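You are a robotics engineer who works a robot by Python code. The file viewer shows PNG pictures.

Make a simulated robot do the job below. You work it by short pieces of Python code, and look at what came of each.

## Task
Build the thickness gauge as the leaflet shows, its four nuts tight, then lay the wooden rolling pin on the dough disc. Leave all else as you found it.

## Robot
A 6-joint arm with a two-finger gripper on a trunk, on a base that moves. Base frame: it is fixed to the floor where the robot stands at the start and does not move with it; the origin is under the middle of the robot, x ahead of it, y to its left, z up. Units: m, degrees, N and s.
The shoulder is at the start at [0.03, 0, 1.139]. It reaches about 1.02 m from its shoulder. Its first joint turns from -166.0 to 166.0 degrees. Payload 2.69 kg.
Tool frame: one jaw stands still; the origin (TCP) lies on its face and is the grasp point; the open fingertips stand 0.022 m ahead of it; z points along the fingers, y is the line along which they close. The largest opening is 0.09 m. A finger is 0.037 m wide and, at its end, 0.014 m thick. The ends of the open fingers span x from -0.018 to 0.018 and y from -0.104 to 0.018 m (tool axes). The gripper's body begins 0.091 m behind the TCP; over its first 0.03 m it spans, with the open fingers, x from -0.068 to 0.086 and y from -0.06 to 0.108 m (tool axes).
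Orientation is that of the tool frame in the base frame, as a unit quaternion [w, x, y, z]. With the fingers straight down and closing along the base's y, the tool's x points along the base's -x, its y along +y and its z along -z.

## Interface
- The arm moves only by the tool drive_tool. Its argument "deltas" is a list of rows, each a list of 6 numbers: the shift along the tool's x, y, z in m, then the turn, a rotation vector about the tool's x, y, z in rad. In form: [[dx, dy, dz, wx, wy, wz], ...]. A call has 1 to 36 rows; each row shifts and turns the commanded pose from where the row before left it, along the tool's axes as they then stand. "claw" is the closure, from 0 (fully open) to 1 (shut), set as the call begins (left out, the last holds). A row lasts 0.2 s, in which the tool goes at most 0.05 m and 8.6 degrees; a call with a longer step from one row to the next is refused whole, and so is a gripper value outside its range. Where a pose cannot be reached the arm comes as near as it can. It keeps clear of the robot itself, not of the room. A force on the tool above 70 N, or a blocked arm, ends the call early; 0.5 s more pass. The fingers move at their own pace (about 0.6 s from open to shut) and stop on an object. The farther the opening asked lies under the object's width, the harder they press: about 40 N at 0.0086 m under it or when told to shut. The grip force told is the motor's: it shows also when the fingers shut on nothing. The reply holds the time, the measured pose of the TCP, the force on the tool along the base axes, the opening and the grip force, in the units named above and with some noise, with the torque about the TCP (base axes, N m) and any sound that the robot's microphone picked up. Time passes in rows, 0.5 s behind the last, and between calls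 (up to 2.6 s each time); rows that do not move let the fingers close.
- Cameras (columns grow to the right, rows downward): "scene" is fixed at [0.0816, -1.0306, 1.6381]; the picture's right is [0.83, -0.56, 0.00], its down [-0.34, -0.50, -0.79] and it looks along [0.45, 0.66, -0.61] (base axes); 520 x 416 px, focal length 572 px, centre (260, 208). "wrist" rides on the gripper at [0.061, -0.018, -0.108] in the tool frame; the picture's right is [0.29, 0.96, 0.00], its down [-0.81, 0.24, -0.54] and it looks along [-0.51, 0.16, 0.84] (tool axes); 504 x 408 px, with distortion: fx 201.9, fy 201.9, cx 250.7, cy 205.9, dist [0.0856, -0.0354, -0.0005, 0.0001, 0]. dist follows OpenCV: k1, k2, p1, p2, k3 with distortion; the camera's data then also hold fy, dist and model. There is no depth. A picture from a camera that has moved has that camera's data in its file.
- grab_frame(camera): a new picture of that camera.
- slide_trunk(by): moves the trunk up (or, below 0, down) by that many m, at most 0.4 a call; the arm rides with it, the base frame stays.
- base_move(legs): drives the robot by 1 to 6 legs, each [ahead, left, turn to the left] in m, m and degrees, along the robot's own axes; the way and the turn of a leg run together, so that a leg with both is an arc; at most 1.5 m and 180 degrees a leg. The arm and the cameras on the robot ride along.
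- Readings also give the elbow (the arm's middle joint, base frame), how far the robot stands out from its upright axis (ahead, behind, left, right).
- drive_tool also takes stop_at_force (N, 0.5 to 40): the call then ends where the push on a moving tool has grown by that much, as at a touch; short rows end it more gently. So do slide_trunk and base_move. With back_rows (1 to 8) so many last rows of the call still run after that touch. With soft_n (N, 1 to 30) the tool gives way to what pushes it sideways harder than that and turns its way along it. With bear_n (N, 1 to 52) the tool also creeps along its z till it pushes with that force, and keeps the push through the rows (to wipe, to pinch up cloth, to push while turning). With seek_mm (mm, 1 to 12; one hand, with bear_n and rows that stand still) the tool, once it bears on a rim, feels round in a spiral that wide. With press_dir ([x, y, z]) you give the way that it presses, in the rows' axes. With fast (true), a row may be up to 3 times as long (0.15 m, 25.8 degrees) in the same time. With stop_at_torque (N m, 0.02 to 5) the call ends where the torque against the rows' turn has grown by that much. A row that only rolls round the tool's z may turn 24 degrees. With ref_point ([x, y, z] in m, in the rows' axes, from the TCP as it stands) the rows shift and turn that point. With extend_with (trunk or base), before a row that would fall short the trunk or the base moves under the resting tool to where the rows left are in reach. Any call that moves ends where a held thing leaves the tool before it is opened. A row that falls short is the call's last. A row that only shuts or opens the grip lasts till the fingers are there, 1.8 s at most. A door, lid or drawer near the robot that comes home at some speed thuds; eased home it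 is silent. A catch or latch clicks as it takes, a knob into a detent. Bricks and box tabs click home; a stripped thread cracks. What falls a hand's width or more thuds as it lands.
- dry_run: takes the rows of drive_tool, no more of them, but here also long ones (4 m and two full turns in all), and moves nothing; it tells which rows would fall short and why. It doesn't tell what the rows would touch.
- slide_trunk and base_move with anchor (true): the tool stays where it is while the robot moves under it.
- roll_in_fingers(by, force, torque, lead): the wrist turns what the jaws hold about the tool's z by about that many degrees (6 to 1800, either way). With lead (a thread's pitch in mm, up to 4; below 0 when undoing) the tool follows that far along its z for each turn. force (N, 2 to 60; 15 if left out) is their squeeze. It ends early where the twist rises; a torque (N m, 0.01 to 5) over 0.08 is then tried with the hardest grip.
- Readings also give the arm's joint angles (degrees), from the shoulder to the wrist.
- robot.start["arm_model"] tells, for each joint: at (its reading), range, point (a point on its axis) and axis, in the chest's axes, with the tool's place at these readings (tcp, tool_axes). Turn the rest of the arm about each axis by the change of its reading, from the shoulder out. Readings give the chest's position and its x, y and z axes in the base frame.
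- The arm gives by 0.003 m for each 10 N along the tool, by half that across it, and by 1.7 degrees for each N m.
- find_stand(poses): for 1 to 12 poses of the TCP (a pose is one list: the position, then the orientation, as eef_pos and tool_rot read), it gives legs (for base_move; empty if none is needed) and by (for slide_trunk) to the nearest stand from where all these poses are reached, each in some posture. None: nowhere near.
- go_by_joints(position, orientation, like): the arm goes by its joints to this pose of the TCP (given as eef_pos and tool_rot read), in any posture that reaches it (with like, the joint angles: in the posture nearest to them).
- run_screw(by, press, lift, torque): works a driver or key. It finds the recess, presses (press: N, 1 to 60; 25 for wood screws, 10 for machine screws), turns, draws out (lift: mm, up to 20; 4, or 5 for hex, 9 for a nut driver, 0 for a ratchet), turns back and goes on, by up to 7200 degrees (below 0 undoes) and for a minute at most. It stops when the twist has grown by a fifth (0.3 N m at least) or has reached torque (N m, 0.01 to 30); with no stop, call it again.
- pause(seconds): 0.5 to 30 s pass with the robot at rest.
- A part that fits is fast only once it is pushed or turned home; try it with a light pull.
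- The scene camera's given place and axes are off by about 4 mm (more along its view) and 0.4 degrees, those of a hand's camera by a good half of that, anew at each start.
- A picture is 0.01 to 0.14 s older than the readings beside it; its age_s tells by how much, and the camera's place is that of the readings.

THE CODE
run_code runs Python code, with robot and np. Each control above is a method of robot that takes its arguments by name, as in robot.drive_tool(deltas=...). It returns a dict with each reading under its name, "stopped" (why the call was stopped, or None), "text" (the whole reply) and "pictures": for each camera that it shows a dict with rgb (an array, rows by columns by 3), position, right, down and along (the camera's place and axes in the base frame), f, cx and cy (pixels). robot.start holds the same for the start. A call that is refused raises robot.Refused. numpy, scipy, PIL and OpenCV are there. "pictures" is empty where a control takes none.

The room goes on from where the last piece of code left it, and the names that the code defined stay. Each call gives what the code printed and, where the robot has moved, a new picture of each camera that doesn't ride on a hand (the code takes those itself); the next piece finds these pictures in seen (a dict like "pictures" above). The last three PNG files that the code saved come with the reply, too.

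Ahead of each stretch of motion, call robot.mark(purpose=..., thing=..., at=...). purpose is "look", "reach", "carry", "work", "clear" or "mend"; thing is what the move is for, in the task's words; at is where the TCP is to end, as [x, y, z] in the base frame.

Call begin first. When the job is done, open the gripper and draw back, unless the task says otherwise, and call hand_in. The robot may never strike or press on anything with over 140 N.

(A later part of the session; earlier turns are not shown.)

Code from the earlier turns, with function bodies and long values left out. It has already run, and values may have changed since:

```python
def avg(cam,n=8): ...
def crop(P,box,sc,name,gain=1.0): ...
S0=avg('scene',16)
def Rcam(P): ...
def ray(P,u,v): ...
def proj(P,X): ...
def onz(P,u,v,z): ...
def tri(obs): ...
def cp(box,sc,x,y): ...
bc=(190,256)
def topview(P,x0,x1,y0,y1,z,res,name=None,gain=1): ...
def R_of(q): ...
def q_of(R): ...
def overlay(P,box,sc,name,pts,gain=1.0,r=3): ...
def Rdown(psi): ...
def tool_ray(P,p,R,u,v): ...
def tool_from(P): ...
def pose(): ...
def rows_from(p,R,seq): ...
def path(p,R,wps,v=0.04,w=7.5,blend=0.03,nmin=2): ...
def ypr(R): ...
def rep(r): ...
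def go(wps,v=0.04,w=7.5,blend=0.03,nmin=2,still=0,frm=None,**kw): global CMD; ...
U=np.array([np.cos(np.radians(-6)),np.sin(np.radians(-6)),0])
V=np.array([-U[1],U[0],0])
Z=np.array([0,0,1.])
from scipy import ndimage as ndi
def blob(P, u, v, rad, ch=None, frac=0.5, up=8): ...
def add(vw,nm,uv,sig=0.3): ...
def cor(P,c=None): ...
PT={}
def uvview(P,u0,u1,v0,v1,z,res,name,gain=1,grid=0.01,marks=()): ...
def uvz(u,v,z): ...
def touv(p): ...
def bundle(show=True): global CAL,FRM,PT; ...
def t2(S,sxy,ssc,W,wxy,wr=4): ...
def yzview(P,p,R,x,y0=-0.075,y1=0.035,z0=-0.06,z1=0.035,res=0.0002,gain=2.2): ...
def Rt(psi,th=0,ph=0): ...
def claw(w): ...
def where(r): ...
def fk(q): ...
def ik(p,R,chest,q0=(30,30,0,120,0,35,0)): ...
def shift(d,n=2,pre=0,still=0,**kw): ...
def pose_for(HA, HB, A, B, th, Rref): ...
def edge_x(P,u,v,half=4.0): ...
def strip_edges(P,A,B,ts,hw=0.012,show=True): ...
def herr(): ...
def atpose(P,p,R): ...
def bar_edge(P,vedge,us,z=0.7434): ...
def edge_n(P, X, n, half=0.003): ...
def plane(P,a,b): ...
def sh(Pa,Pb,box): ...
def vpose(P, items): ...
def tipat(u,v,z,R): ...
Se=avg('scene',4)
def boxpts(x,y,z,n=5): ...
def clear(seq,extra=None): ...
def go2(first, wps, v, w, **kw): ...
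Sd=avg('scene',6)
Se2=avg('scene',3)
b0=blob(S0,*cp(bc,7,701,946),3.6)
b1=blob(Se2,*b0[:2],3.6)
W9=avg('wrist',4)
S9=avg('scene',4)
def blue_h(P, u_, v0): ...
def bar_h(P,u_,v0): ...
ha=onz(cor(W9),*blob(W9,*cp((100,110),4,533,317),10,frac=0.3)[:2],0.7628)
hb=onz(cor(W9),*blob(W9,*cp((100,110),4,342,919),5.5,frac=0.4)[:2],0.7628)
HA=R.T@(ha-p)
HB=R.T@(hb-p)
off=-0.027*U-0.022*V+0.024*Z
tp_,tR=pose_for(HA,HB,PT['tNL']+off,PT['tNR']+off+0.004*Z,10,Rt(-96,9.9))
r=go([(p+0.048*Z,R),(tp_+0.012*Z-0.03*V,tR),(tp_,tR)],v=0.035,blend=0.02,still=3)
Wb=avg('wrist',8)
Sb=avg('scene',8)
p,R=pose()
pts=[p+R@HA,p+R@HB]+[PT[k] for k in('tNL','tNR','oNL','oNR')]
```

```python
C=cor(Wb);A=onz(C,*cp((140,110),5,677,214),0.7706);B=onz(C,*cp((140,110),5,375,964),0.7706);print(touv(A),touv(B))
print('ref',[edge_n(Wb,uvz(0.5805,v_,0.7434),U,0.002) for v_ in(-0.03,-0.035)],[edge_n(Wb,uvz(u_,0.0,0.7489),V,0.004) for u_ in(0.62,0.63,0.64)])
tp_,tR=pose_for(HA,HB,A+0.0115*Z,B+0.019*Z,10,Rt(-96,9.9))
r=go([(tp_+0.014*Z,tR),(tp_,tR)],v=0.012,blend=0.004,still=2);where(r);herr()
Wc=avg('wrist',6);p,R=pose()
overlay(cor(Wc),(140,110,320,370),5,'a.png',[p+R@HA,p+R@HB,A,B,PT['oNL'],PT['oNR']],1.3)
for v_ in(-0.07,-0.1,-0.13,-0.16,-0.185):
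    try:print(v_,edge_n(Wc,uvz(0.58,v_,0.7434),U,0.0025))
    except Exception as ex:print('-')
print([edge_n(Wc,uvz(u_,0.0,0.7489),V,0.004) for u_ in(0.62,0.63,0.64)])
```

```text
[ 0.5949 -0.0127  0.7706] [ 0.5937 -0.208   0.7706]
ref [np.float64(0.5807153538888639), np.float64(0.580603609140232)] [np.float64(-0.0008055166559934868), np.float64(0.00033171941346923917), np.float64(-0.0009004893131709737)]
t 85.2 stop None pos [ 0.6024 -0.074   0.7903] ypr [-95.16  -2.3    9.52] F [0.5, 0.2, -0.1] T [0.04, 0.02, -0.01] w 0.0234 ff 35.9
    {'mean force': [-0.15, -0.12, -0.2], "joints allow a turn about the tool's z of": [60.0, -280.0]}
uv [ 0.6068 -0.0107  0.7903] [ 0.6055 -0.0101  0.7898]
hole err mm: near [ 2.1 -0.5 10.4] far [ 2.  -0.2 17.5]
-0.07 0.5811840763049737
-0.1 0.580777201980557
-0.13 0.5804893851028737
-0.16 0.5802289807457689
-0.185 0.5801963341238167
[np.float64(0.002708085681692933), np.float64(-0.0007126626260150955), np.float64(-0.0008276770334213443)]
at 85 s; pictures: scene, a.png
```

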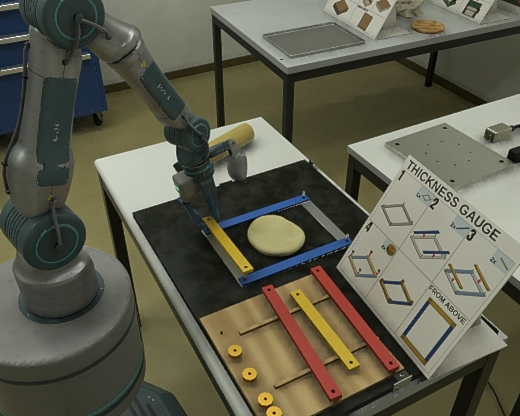

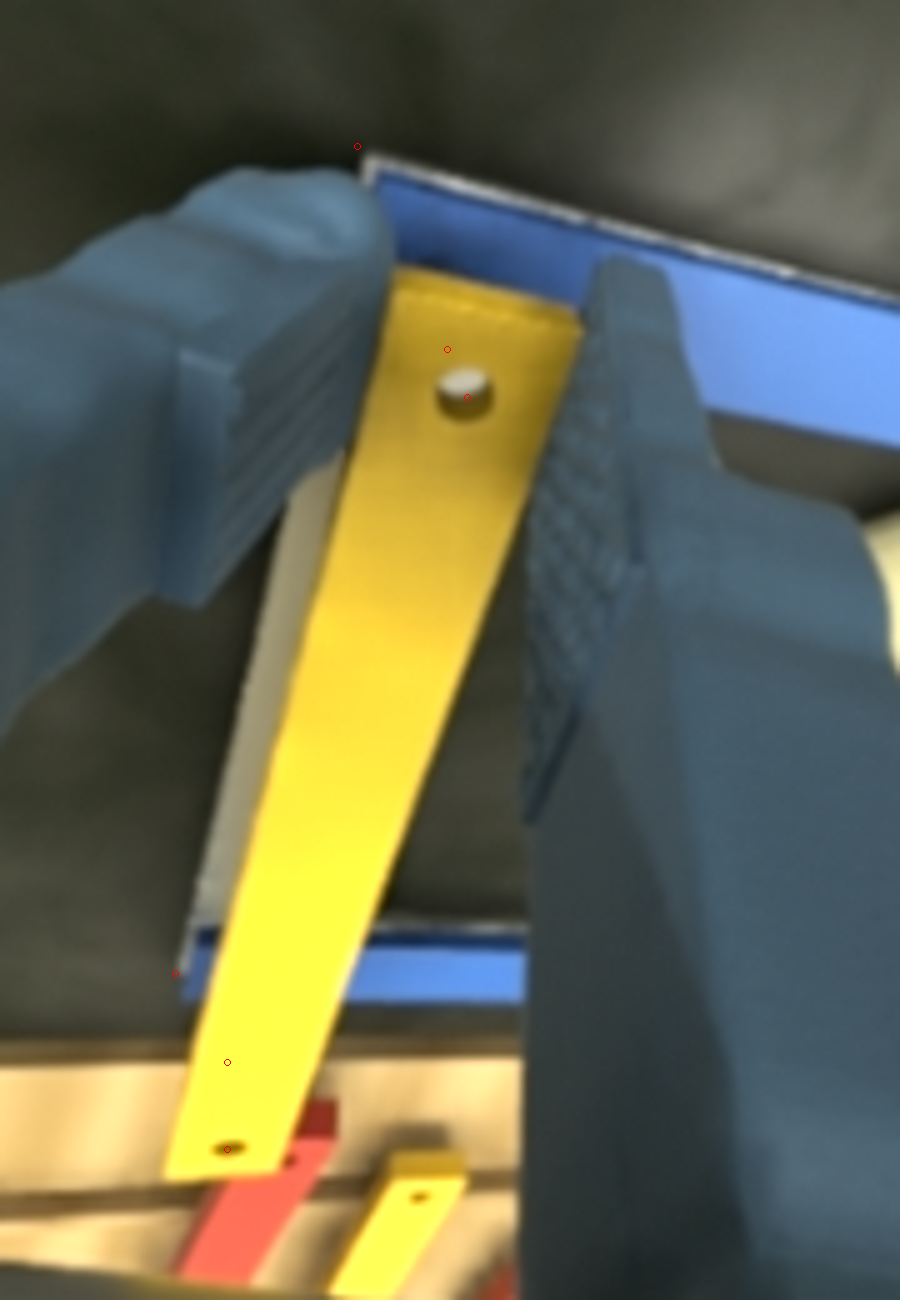

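```python
A=uvz(0.5957,-0.0127,0.7706);B=uvz(0.5941,-0.208,0.7706);herr()
RY=Rt(-96,9.7)
w0=pose_for(HA,HB,A+0.0104*Z,B+0.0185*Z,10,RY);w1=pose_for(HA,HB,A+0.003*Z,B+0.011*Z,10,RY);w2=pose_for(HA,HB,A-0.002*Z,B-0.001*Z,10,RY)
r=go2(w0,[w1,w2],0.0022,0.4,stop_at_force=6);herr()
Wc=avg('wrist',6);p,R=pose()
overlay(cor(Wc),(140,110,320,370),5,'a.png',[p+R@HA,p+R@HB,A,B],1.3)
def near_edges(P):
    for v_ in(-0.07,-0.1,-0.13,-0.16,-0.185):
        try:print(v_,round(edge_n(P,uvz(0.58,v_,0.7434),U,0.0025),4),end='; ')
        except Exception as ex:print('-')
    print([edge_n(P,uvz(u_,0.0,0.7489),V,0.004) for u_ in(0.63,0.64,0.65)])
near_edges(Wc)
```

```text
hole err mm: near [ 1.3 -0.5 10.4] far [ 1.6 -0.2 17.5]
t 88.4 stop None pos [ 0.5989 -0.074   0.7782] ypr [-95.19  -1.02   9.94] F [-0.3, -0.8, -0.5] T [0.08, -0.02, 0.01] w 0.0234 ff 35.2
    {'mean force': [0.4, 0.26, -0.62], "joints allow a turn about the tool's z of": [60.0, -280.0]}
hole err mm: near [-2.1 -0.5 -1.8] far [-1.9 -0.4  0.9]
-0.07 0.5785; -0.1 0.5786; -0.13 0.5785; -0.16 0.5787; -0.185 0.5787; [np.float64(-0.001446527507865414), np.float64(-0.0015582627058866533), np.float64(-0.001639339898853452)]
at 88 s; pictures: scene, a.png
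```

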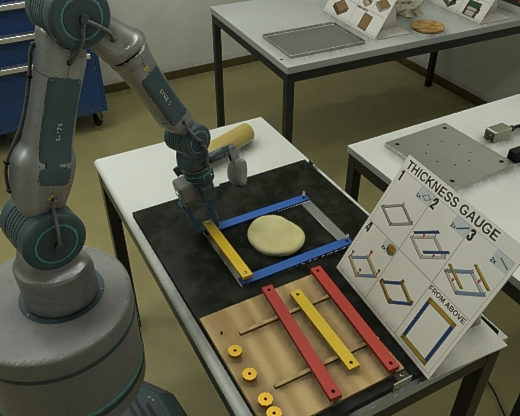

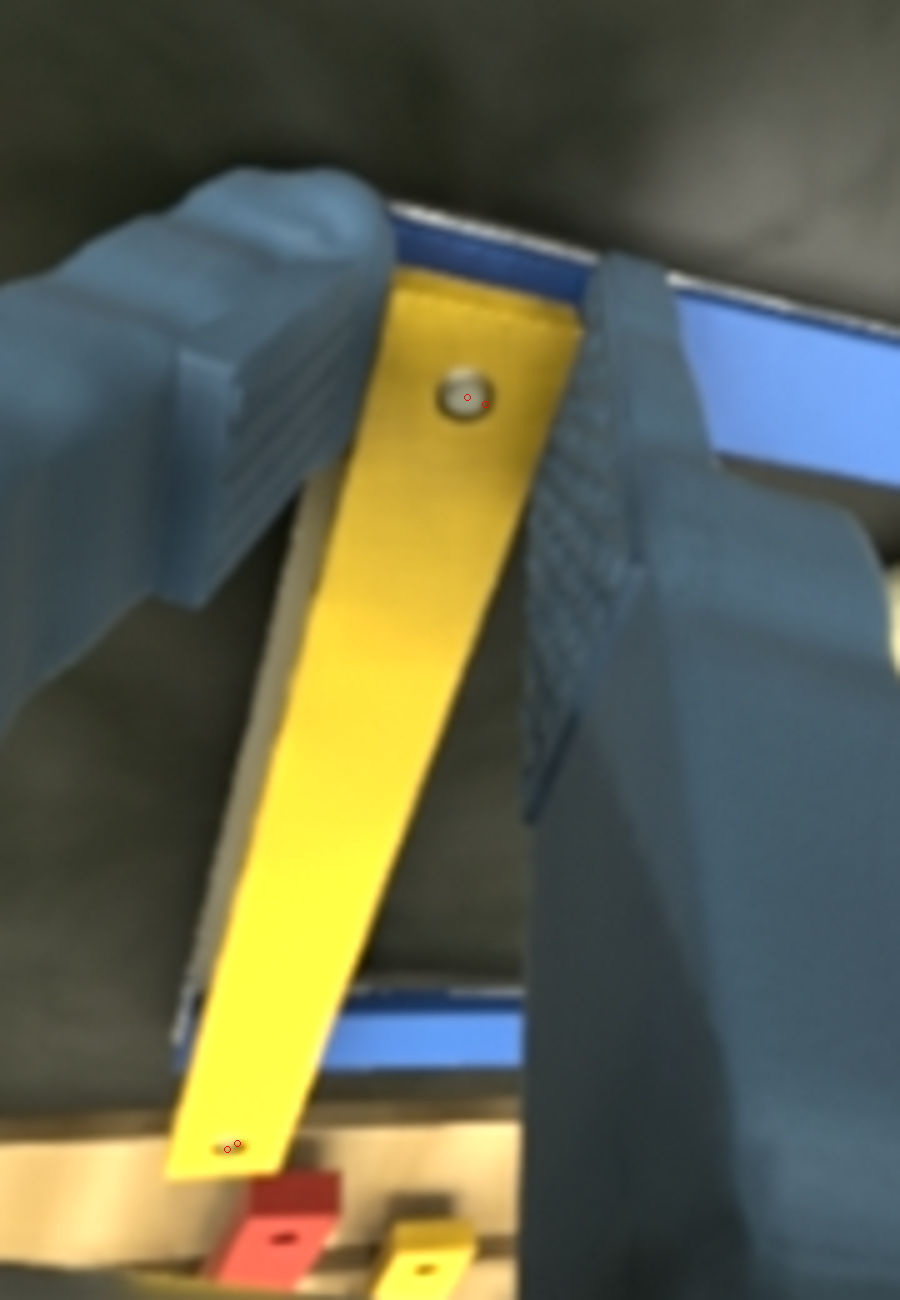

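```python
w3=pose_for(HA,HB,A-0.007*Z,B-0.011*Z,10,RY)
r=go([w3],v=0.003,w=0.7,frm=w2,stop_at_force=6)
robot.mark(purpose='clear',thing='yellow strip',at=[float(x) for x in w3[0]+0.04*Z])
r=shift(0.002*U+0.0005*Z,1,pre=1,still=1,claw=claw(0.031))
Wr=avg('wrist',3);crop(Wr,(140,110,320,370),3,'c.png',1.3)
p,R=pose()
robot.mark(purpose='reach',thing='second yellow strip',at=[float(x) for x in uvz(0.6755,-0.376,0.772)])
wC=tipat(0.6792,-0.376,0.777,Rt(-97.1,10))
r=go([(p+0.042*Z,R),(wC[0]+0.02*Z,wC[1]),wC],v=0.04,w=7.5,blend=0.018,still=2);where(r)
Wd=avg('wrist',6);Sd=avg('scene',6)
uvview(cor(Wd),0.58,0.74,-0.44,-0.29,0.7628,0.00015,'a.png',1.3)
crop(Sd,(190,170,370,330),7,'b.png',1.3)
```

```text
t 89.8 stop None pos [ 0.5977 -0.0731  0.7731] ypr [-95.22   0.53   9.83] F [0.8, 0.3, 0.1] T [0.07, -0.05, 0.03] w 0.0234 ff 35.0
    {"joints allow a turn about the tool's z of": [70.0, -270.0]}
t 90.9 stop None pos [ 0.6014 -0.0735  0.7733] ypr [-95.28   0.62   9.81] F [0.5, -0.8, -0.4] T [0.0, 0.01, -0.03] w 0.0303 ff 0.1
    {"joints allow a turn about the tool's z of": [70.0, -270.0]}
t 94.6 stop None pos [ 0.6337 -0.4435  0.7972] ypr [-96.79   0.31   9.89] F [0.1, 0.3, 0.9] T [-0.02, -0.01, 0.01] w 0.0303 ff 0.0
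    {'mean force': [-0.04, 0.14, -0.22], "joints allow a turn about the tool's z of": [120.0, -220.0]}
uv [ 0.6766 -0.3748  0.7972] [ 0.6761 -0.3747  0.7974]
at 95 s; pictures: scene, c.png, a.png, b.png
```

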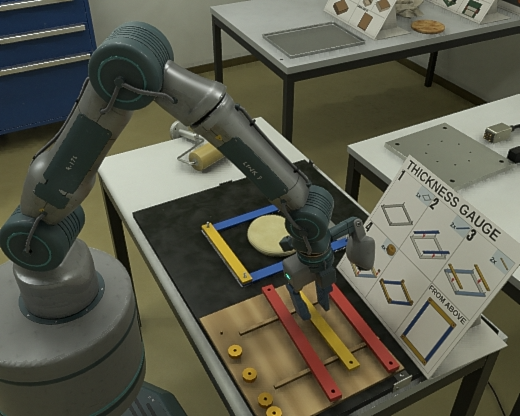

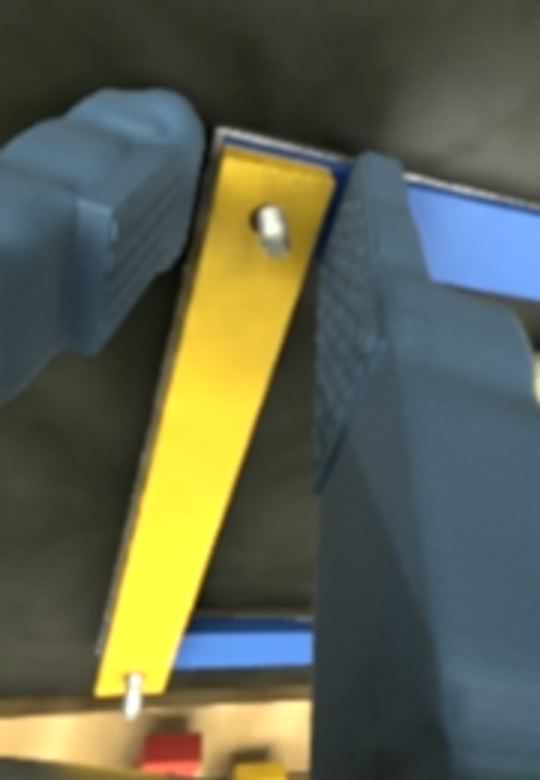

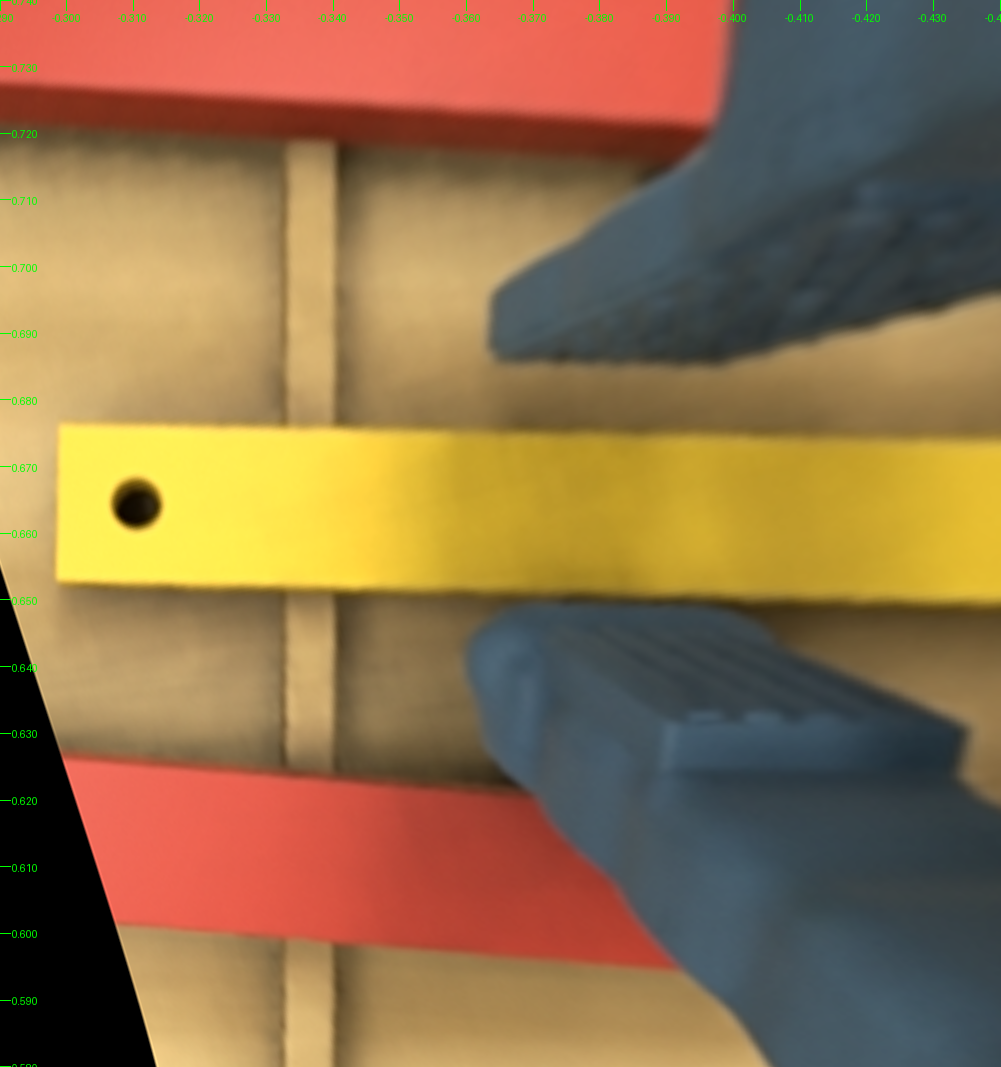

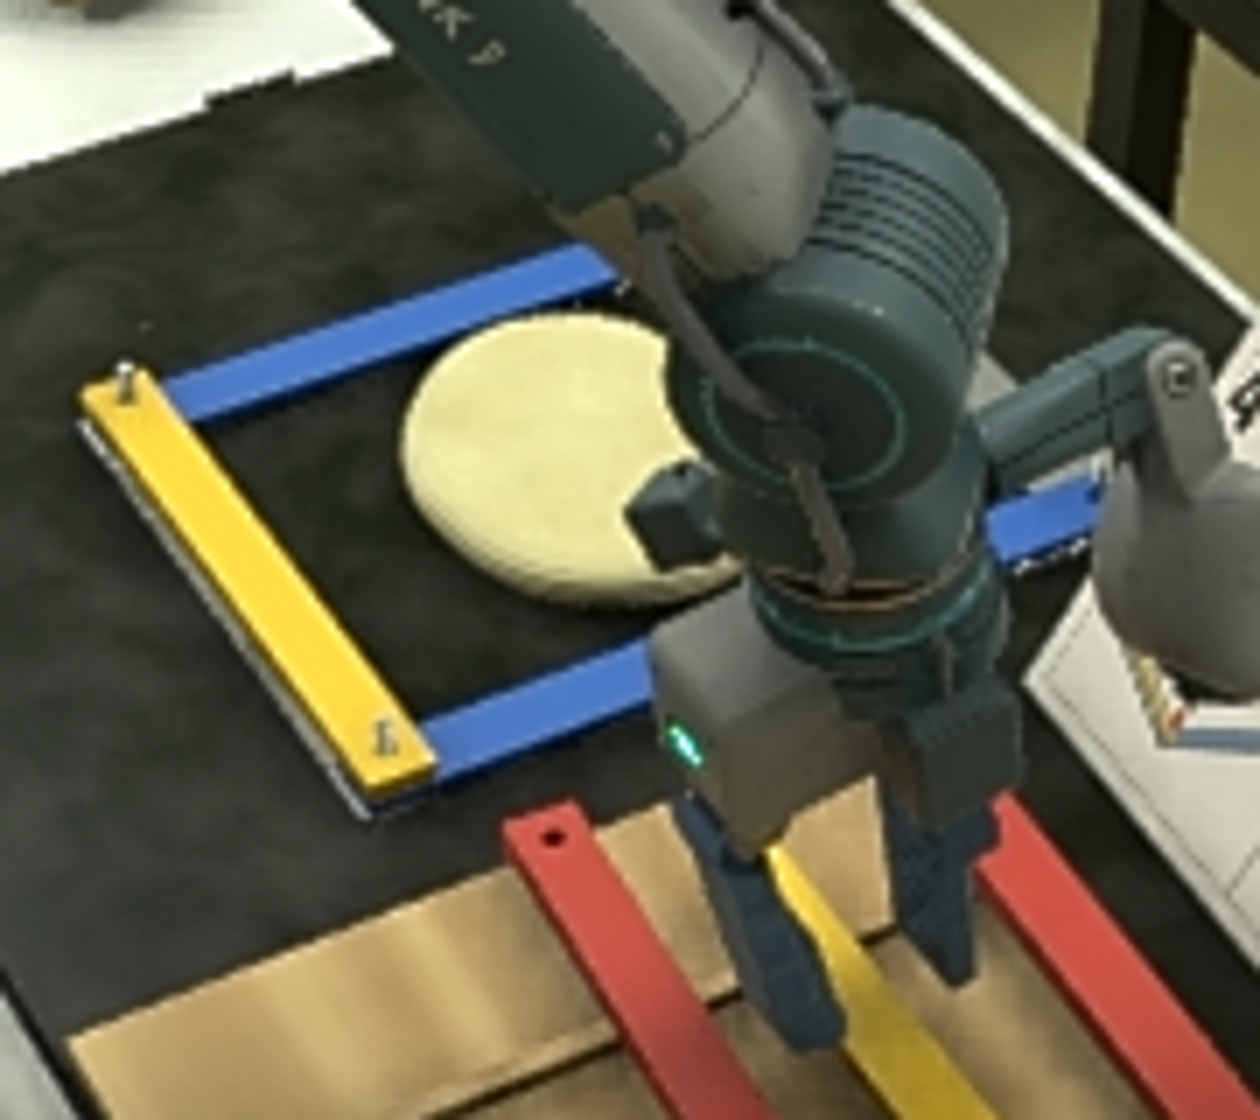

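```python
r=go([(uvz(0.6756,-0.3748,0.790),Rt(-97,10)),(uvz(0.6756,-0.3748,0.7715),Rt(-97,10))],v=0.005,blend=0.002,stop_at_force=5);where(r)
Se2=avg('scene',3);b0=blob(S0,*cp(bc,7,1127,744),3.6);b1=blob(Se2,*b0[:2],3.6);print(b0,b1)
if pose()[0][2]<0.7745 and np.hypot(b0[0]-b1[0],b0[1]-b1[1])<0.4:
    r=rep(robot.drive_tool(deltas=[[0]*6]*2,claw=claw(0.016)))
W9=avg('wrist',4);crop(W9,(100,40,360,400),3,'a.png',1.2)
```

```text
t 96.7 stop None pos [ 0.6327 -0.4441  0.772 ] ypr [-97.13  -0.04  10.09] F [0.7, -0.3, -0.1] T [-0.01, 0.02, 0.0] w 0.0303 ff 0.1
    {"joints allow a turn about the tool's z of": [120.0, -220.0]}
uv [ 0.6757 -0.3756  0.772 ] [ 0.6748 -0.3752  0.7722]
(np.float64(350.6135288065844), np.float64(361.8372574955908), np.float64(3.1094473452420193)) (np.float64(350.6226016781573), np.float64(361.80056403032586), np.float64(3.1222172032673496))
t 97.6 stop None pos [ 0.6331 -0.445   0.7726] ypr [-97.25  -0.07  10.4 ] F [-1.0, -0.7, 0.0] T [0.01, -0.01, -0.01] w 0.0232 ff 31.8
    {'mean force': [-0.1, -0.11, 0.11], "joints allow a turn about the tool's z of": [120.0, -220.0]}
at 98 s; pictures: scene, a.png
```

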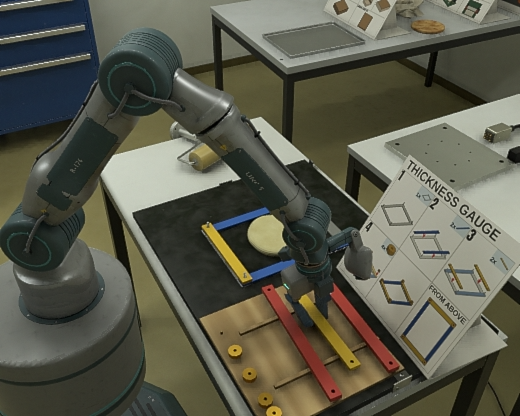

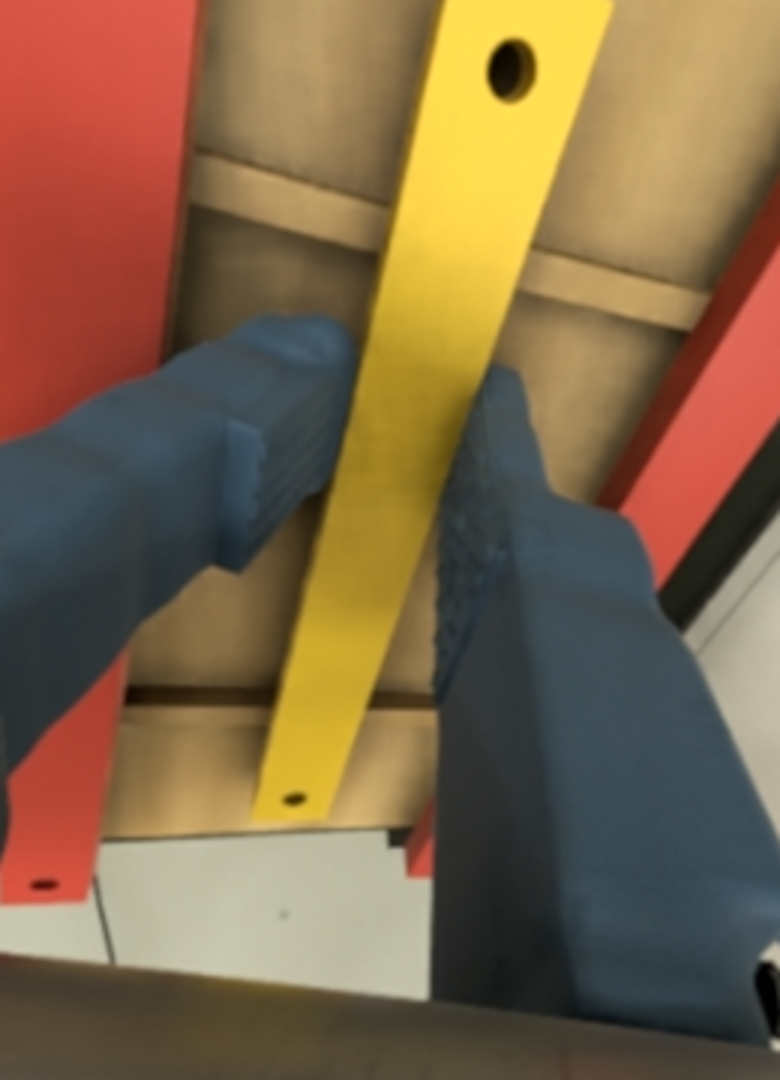

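```python
p,R=pose()
ha=onz(cor(W9),*blob(W9,*cp((100,40),3,512,70),15,frac=0.25)[:2],0.7628);hb=onz(cor(W9),*blob(W9,*cp((100,40),3,294,799),6.5,frac=0.4)[:2],0.7628)
HA=R.T@(ha-p);HB=R.T@(hb-p);print(HA,HB,np.linalg.norm(HA-HB))
co=R.T@(cor(W9)['position']-p);k=0.1956/np.linalg.norm(HA-HB);HA=co+(HA-co)*k;HB=co+(HB-co)*k
RY=Rt(-96,10.2)
off=-0.028*U+0.024*Z
tp_,tR=pose_for(HA,HB,PT['tFL']+off,PT['tFR']+off+0.004*Z,10,RY)
wps=[(p+0.05*Z,R),(uvz(0.72,-0.12,0.828),tR),(tp_,tR)]
c=clear(path(p,R,wps,0.01,1.5,0.04),boxpts((-.15,.08),(-.027,0),(.005,.015)));print(c.min());assert c.min()>0.03
robot.mark(purpose='carry',thing='second yellow strip',at=[float(x) for x in uvz(0.876,-0.077,0.774)])
r=go(wps,v=0.04,blend=0.04,still=3);where(r)
Wb=avg('wrist',8);p,R=pose()
pts=[p+R@HA,p+R@HB]+[PT[k] for k in('tFL','tFR','oFL')]
overlay(cor(Wb),(140,20,400,340),4,'a.png',pts,1.1)
```

```text
[ 0.0643 -0.0105  0.008 ] [-0.1332 -0.0122  0.0079] 0.19751313870394657
0.030097851315450327
t 101.3 stop None pos [ 0.8326 -0.1637  0.8037] ypr [-95.86  -1.24   9.91] F [0.2, -0.5, -0.6] T [0.06, 0.0, -0.03] w 0.0232 ff 32.0
    {'mean force': [0.29, -0.14, -0.47], "joints allow a turn about the tool's z of": [80.0, -260.0]}
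uv [ 0.8452 -0.0758  0.8037] [ 0.8444 -0.0771  0.8033]
at 101 s; pictures: scene, a.png
```

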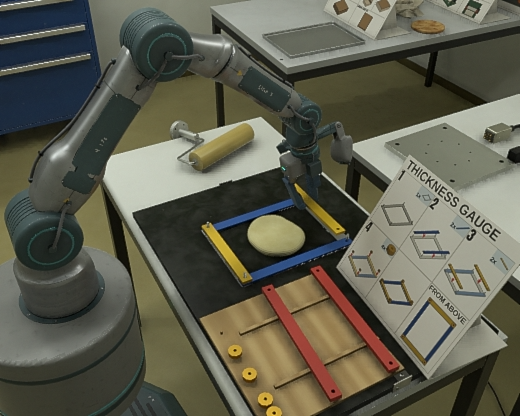

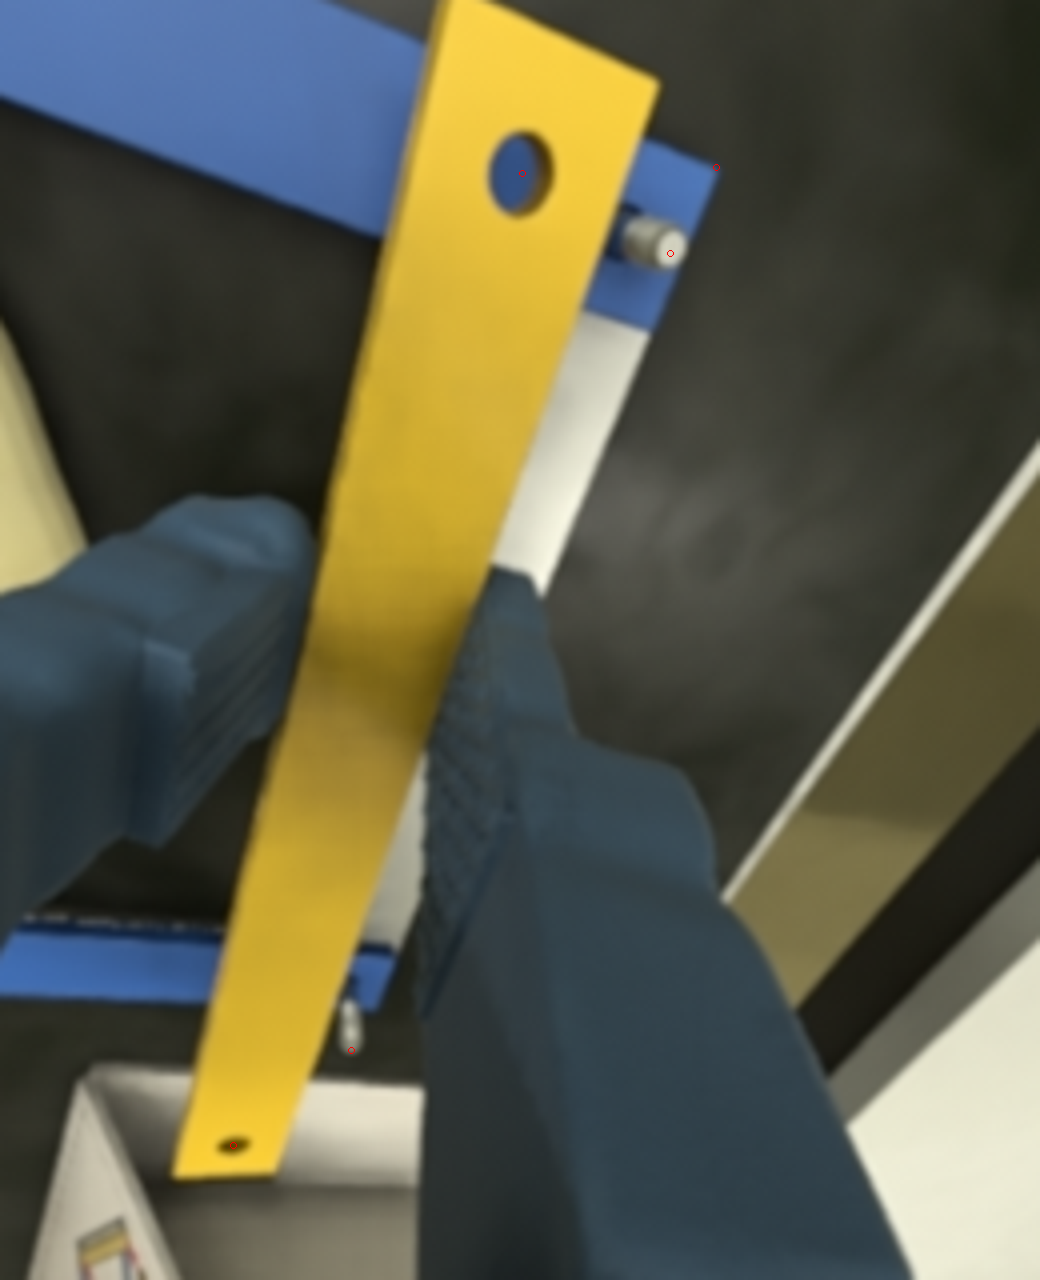

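```python
C=cor(Wb);A=onz(C,*cp((140,20),4,671,248),0.7706);B=onz(C,*cp((140,20),4,351.5,1045),0.7706);print(touv(A),touv(B),np.linalg.norm(A-B))
print([round(edge_n(Wb,uvz(0.878,v_,0.7434),U),4) for v_ in(-0.035,-0.05,-0.07)])
tp_,tR=pose_for(HA,HB,A+0.0115*Z-0.0005*U,B+0.018*Z-0.0005*U,10,RY)
r=go([(tp_+0.014*Z,tR),(tp_,tR)],v=0.012,blend=0.004,still=2);where(r);herr()
Wc=avg('wrist',6);p,R=pose()
ring=lambda X,r_,n=10:[X+r_*(np.cos(a)*U+np.sin(a)*V) for a in np.arange(n)*2*np.pi/n]
overlay(cor(Wc),(140,20,400,340),3,'a.png',[p+R@HA,p+R@HB,A,B],1.2)
overlay(cor(Wc),(250,43,290,83),20,'b.png',[p+R@HA,A]+ring(A,0.0022),1.2)
print([round(edge_n(Wc,uvz(0.852,v_,0.7434),U,0.0025),4) for v_ in(-0.035,-0.05,-0.06,-0.13,-0.16,-0.185)])
```

```text
[ 0.8655 -0.0126  0.7706] [ 0.8645 -0.2068  0.7706] 0.19417094999759069
[np.float64(0.8795), np.float64(0.8794), np.float64(0.8795)]
t 102.9 stop None pos [ 0.8639 -0.1682  0.7927] ypr [-95.3   -1.96  10.29] F [-0.2, -0.5, -1.4] T [0.01, 0.01, 0.01] w 0.0232 ff 31.6
    {'mean force': [0.19, 0.07, -0.6], "joints allow a turn about the tool's z of": [80.0, -260.0]}
uv [ 0.8768 -0.077   0.7927] [ 0.8745 -0.0766  0.7929]
hole err mm: near [ 1.3 -0.5 11.3] far [ 3.1 -1.8 17.7]
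[np.float64(0.8529), np.float64(0.8528), np.float64(0.8527), np.float64(0.8526), np.float64(0.852), np.float64(0.852)]
at 103 s; pictures: scene, a.png, b.png
```

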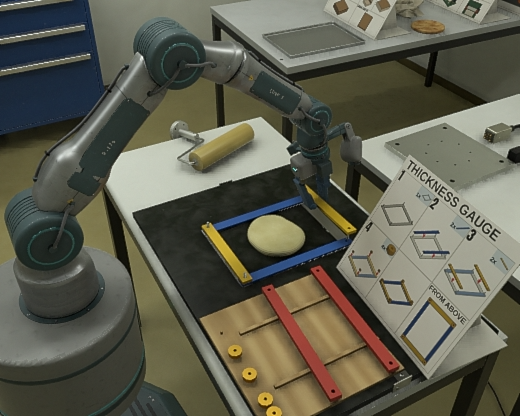

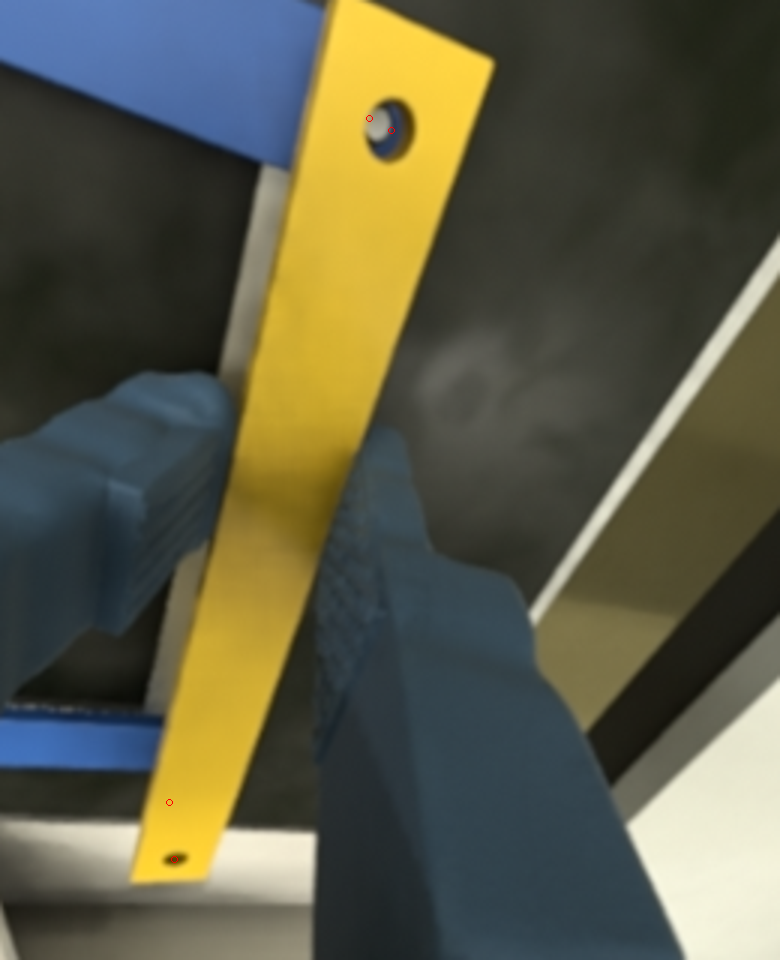

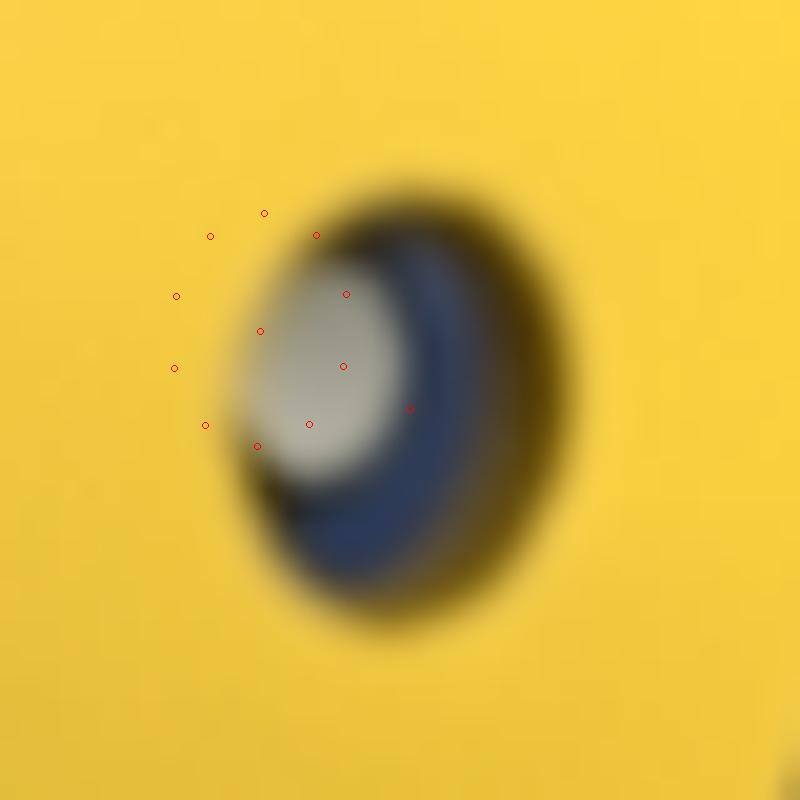

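```python
A=onz(cor(Wc),*cp((250,43),20,320,369),0.7706);B=A-0.0012*U-0.1956*V
HA=R.T@(onz(cor(Wc),*cp((250,43),20,404,409),(p+R@HA)[2])-p);herr()
w0=pose_for(HA,HB,A+0.0113*Z,B+0.018*Z,10,RY);w1=pose_for(HA,HB,A+0.003*Z,B+0.0105*Z,10,RY);w2=pose_for(HA,HB,A-0.002*Z,B-0.001*Z,10,RY)
r=go2(w0,[w1,w2],0.0022,0.4,stop_at_force=6);herr()
Wc=avg('wrist',6);p,R=pose()
overlay(cor(Wc),(140,20,400,340),3,'a.png',[A,B],1.2)
crop(Wc,(175,280,225,325),16,'b.png',1.2)
```

```text
hole err mm: near [-0.5 -0.3 11.3] far [ 1.6 -0.2 17.7]
t 105.9 stop None pos [ 0.8622 -0.168   0.7778] ypr [-96.17  -0.34  10.25] F [-0.2, 0.6, -1.0] T [0.05, -0.05, -0.03] w 0.0232 ff 31.7
    {'mean force': [0.41, -0.23, -0.13], "joints allow a turn about the tool's z of": [80.0, -260.0]}
hole err mm: near [-1.2  0.1 -1.8] far [-2.2  0.2 -0.9]
at 106 s; pictures: scene, a.png, b.png
```

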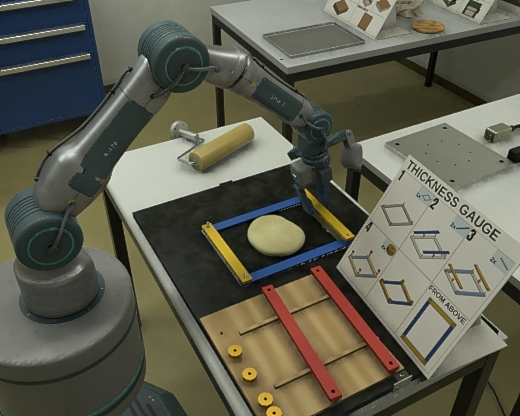

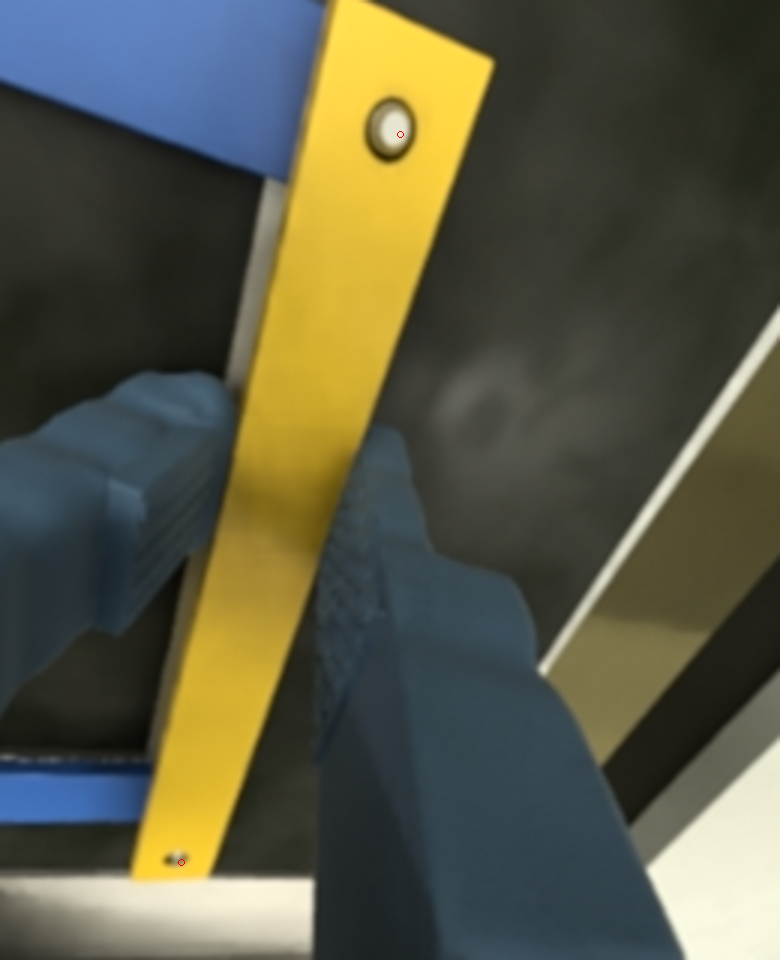

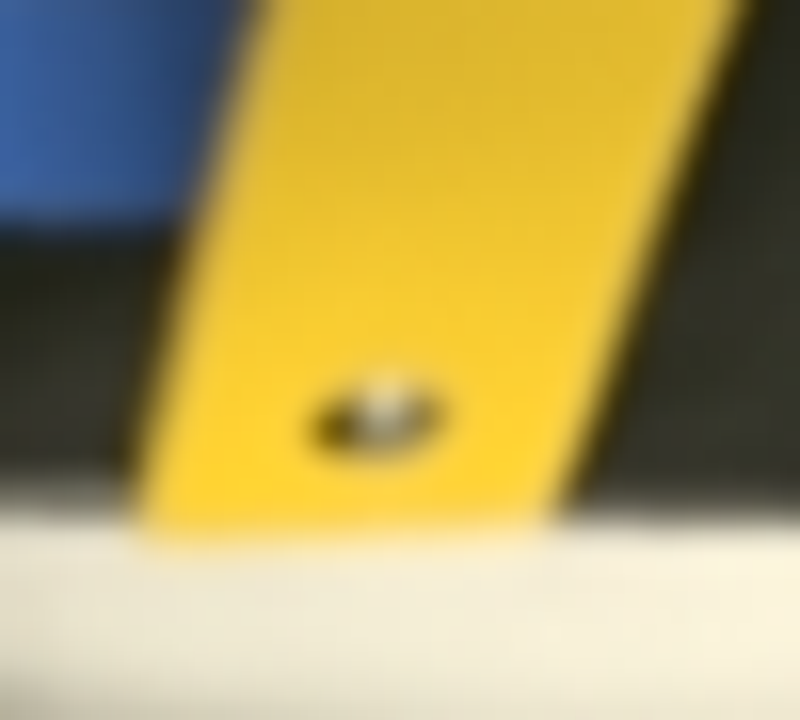

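```python
w3=pose_for(HA,HB,A-0.012*Z+0.0003*U,B-0.012*Z+0.0005*U,10,RY)
r=go([w3],v=0.004,w=0.7,frm=w2,stop_at_force=6)
robot.mark(purpose='clear',thing='second yellow strip',at=[float(x) for x in w3[0]+0.045*Z])
r=shift(0.0025*U+0.0005*Z,1,pre=1,claw=claw(0.035))
Wr=avg('wrist',3);crop(Wr,(140,20,400,340),2,'c.png',1.2)
p,R=pose()
robot.mark(purpose='reach',thing='first nut',at=[float(x) for x in uvz(0.4975,-0.3788,0.769)])
wN=(uvz(0.4995,-0.3788,0.797),Rt(-96,0))
r=go([(p+0.05*Z,R),(uvz(0.70,-0.17,0.825),Rt(-96,5)),(wN[0]+0.025*Z,wN[1]),wN],v=0.04,w=7.5,blend=0.022,still=2);where(r)
Wd=avg('wrist',6);Sd=avg('scene',6)
overlay(cor(Wd),(140,90,320,340),5,'a.png',[PT['N%d'%i] for i in(1,2,3,4)],1.5)
crop(Sd,(190,170,370,330),6,'b.png',1.3)
```

```text
t 107.5 stop stopped in row 5: the force on the tool changed by as much as was asked; the commanded pose now lies on the row's line, as far along as the tool got pos [ 0.8614 -0.166   0.7695] ypr [-96.18  -1.08  10.32] F [0.4, -0.6, 1.9] T [-0.28, 0.05, 0.02] w 0.0232 ff 31.2
    {"joints allow a turn about the tool's z of": [80.0, -260.0], 'stopped in row 5': "the force on the tool changed by as much as was asked; the commanded pose now lies on the row's line, as far along as the tool got"}
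t 108.6 stop None pos [ 0.8652 -0.1679  0.7696] ypr [-96.12  -0.32  10.13] F [0.6, 0.5, 0.1] T [0.03, 0.0, 0.01] w 0.035 ff 0.0
    {"joints allow a turn about the tool's z of": [80.0, -260.0]}
t 112.7 stop None pos [ 0.4577 -0.4294  0.7957] ypr [-95.97   0.29  -0.01] F [-0.5, -0.4, 0.3] T [0.01, 0.01, -0.01] w 0.035 ff 0.1
    {'mean force': [-0.13, 0.19, 0.03], "joints allow a turn about the tool's z of": [130.0, -210.0]}
uv [ 0.5001 -0.3792  0.7957] [ 0.4997 -0.3777  0.7962]
at 113 s; pictures: scene, c.png, a.png, b.png
```

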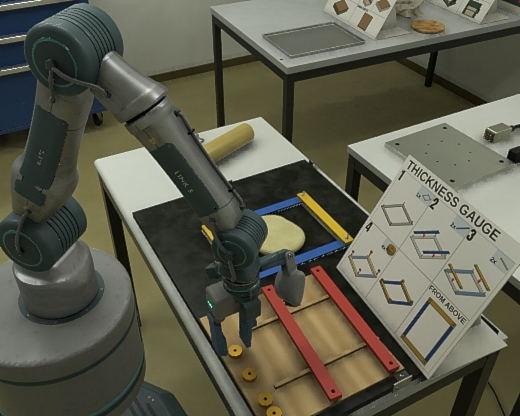

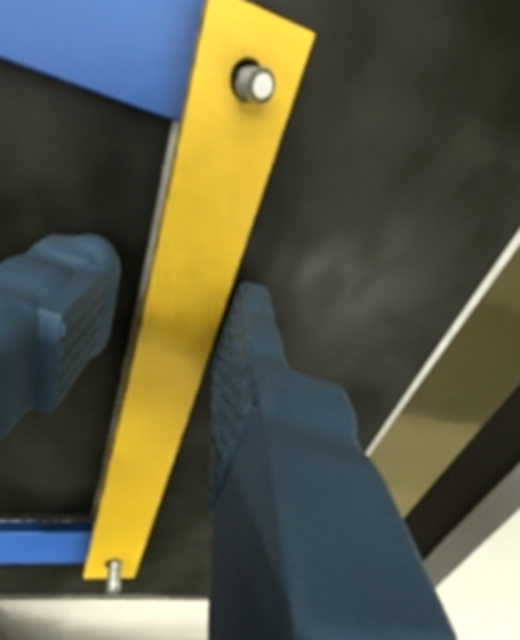

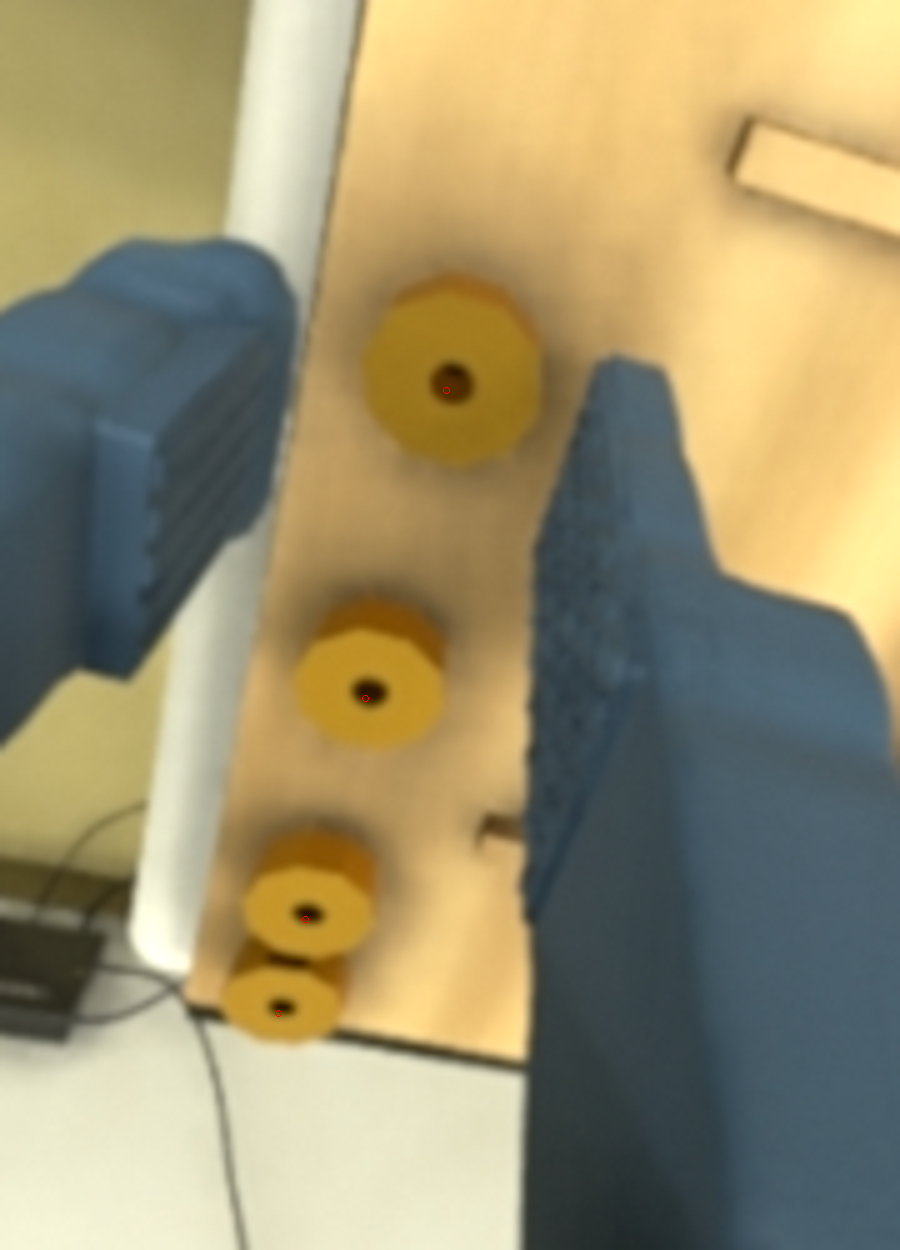

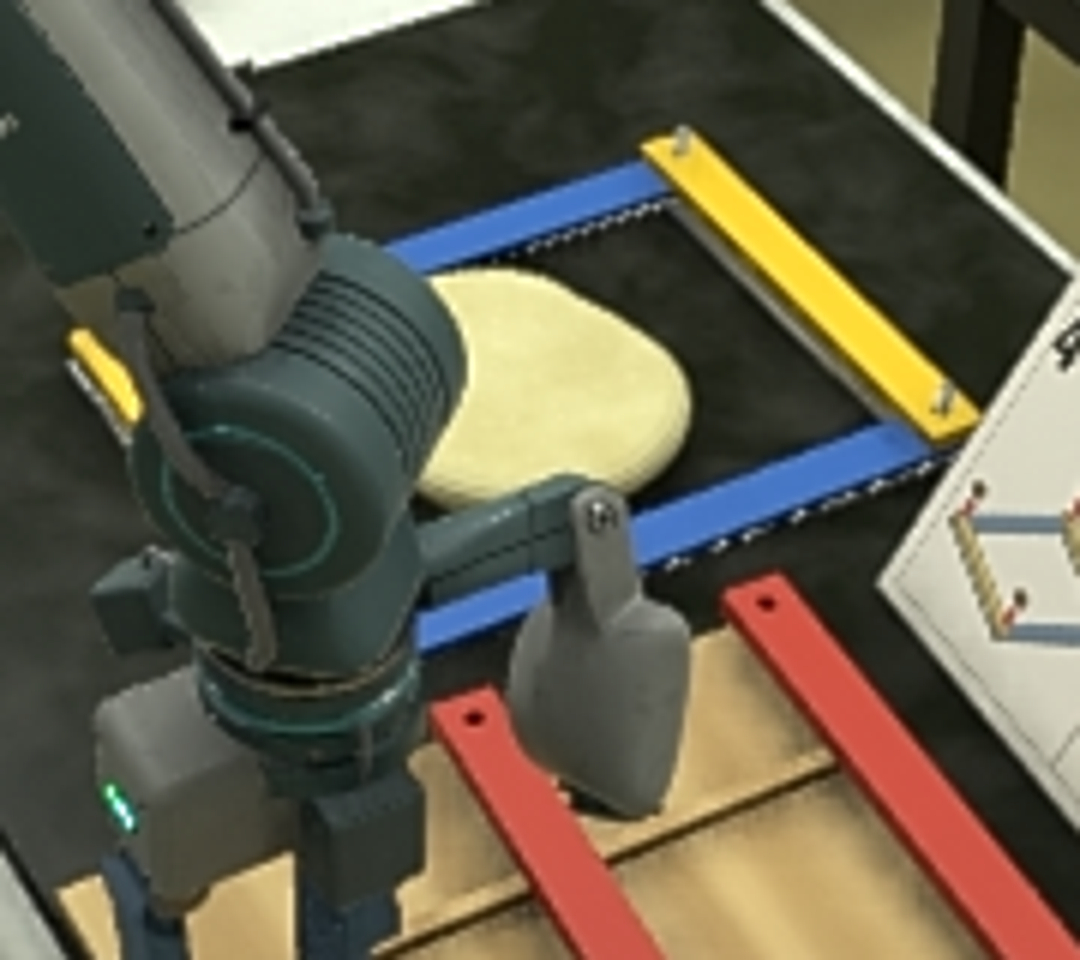

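```python
C=cor(Wd)
NW=[onz(C,*blob(Wd,*cp((140,90),5,*xy),r_,frac=0.4)[:2],0.762) for xy,r_ in(((451,384),8),((369,692),7),((307,914),6),((282,1007),5))]
print([touv(n) for n in NW])
uvview(C,0.46,0.51,-0.46,-0.35,0.762,0.00008,'a.png',1.5,marks=[(n,0.013) for n in NW])
pts=[]
for n in NW[1:3]:
    pts+=[n+0.013*V-h*Z for h in(0,0.010,0.012,0.014,0.016)]
overlay(C,(180,195,240,305),12,'b.png',pts,1.5)
```

```text
[array([ 0.4838, -0.3775,  0.762 ]), array([ 0.4834, -0.4371,  0.762 ]), array([ 0.483 , -0.4968,  0.762 ]), array([ 0.4827, -0.5278,  0.762 ])]
at 113 s; pictures: a.png, b.png
```

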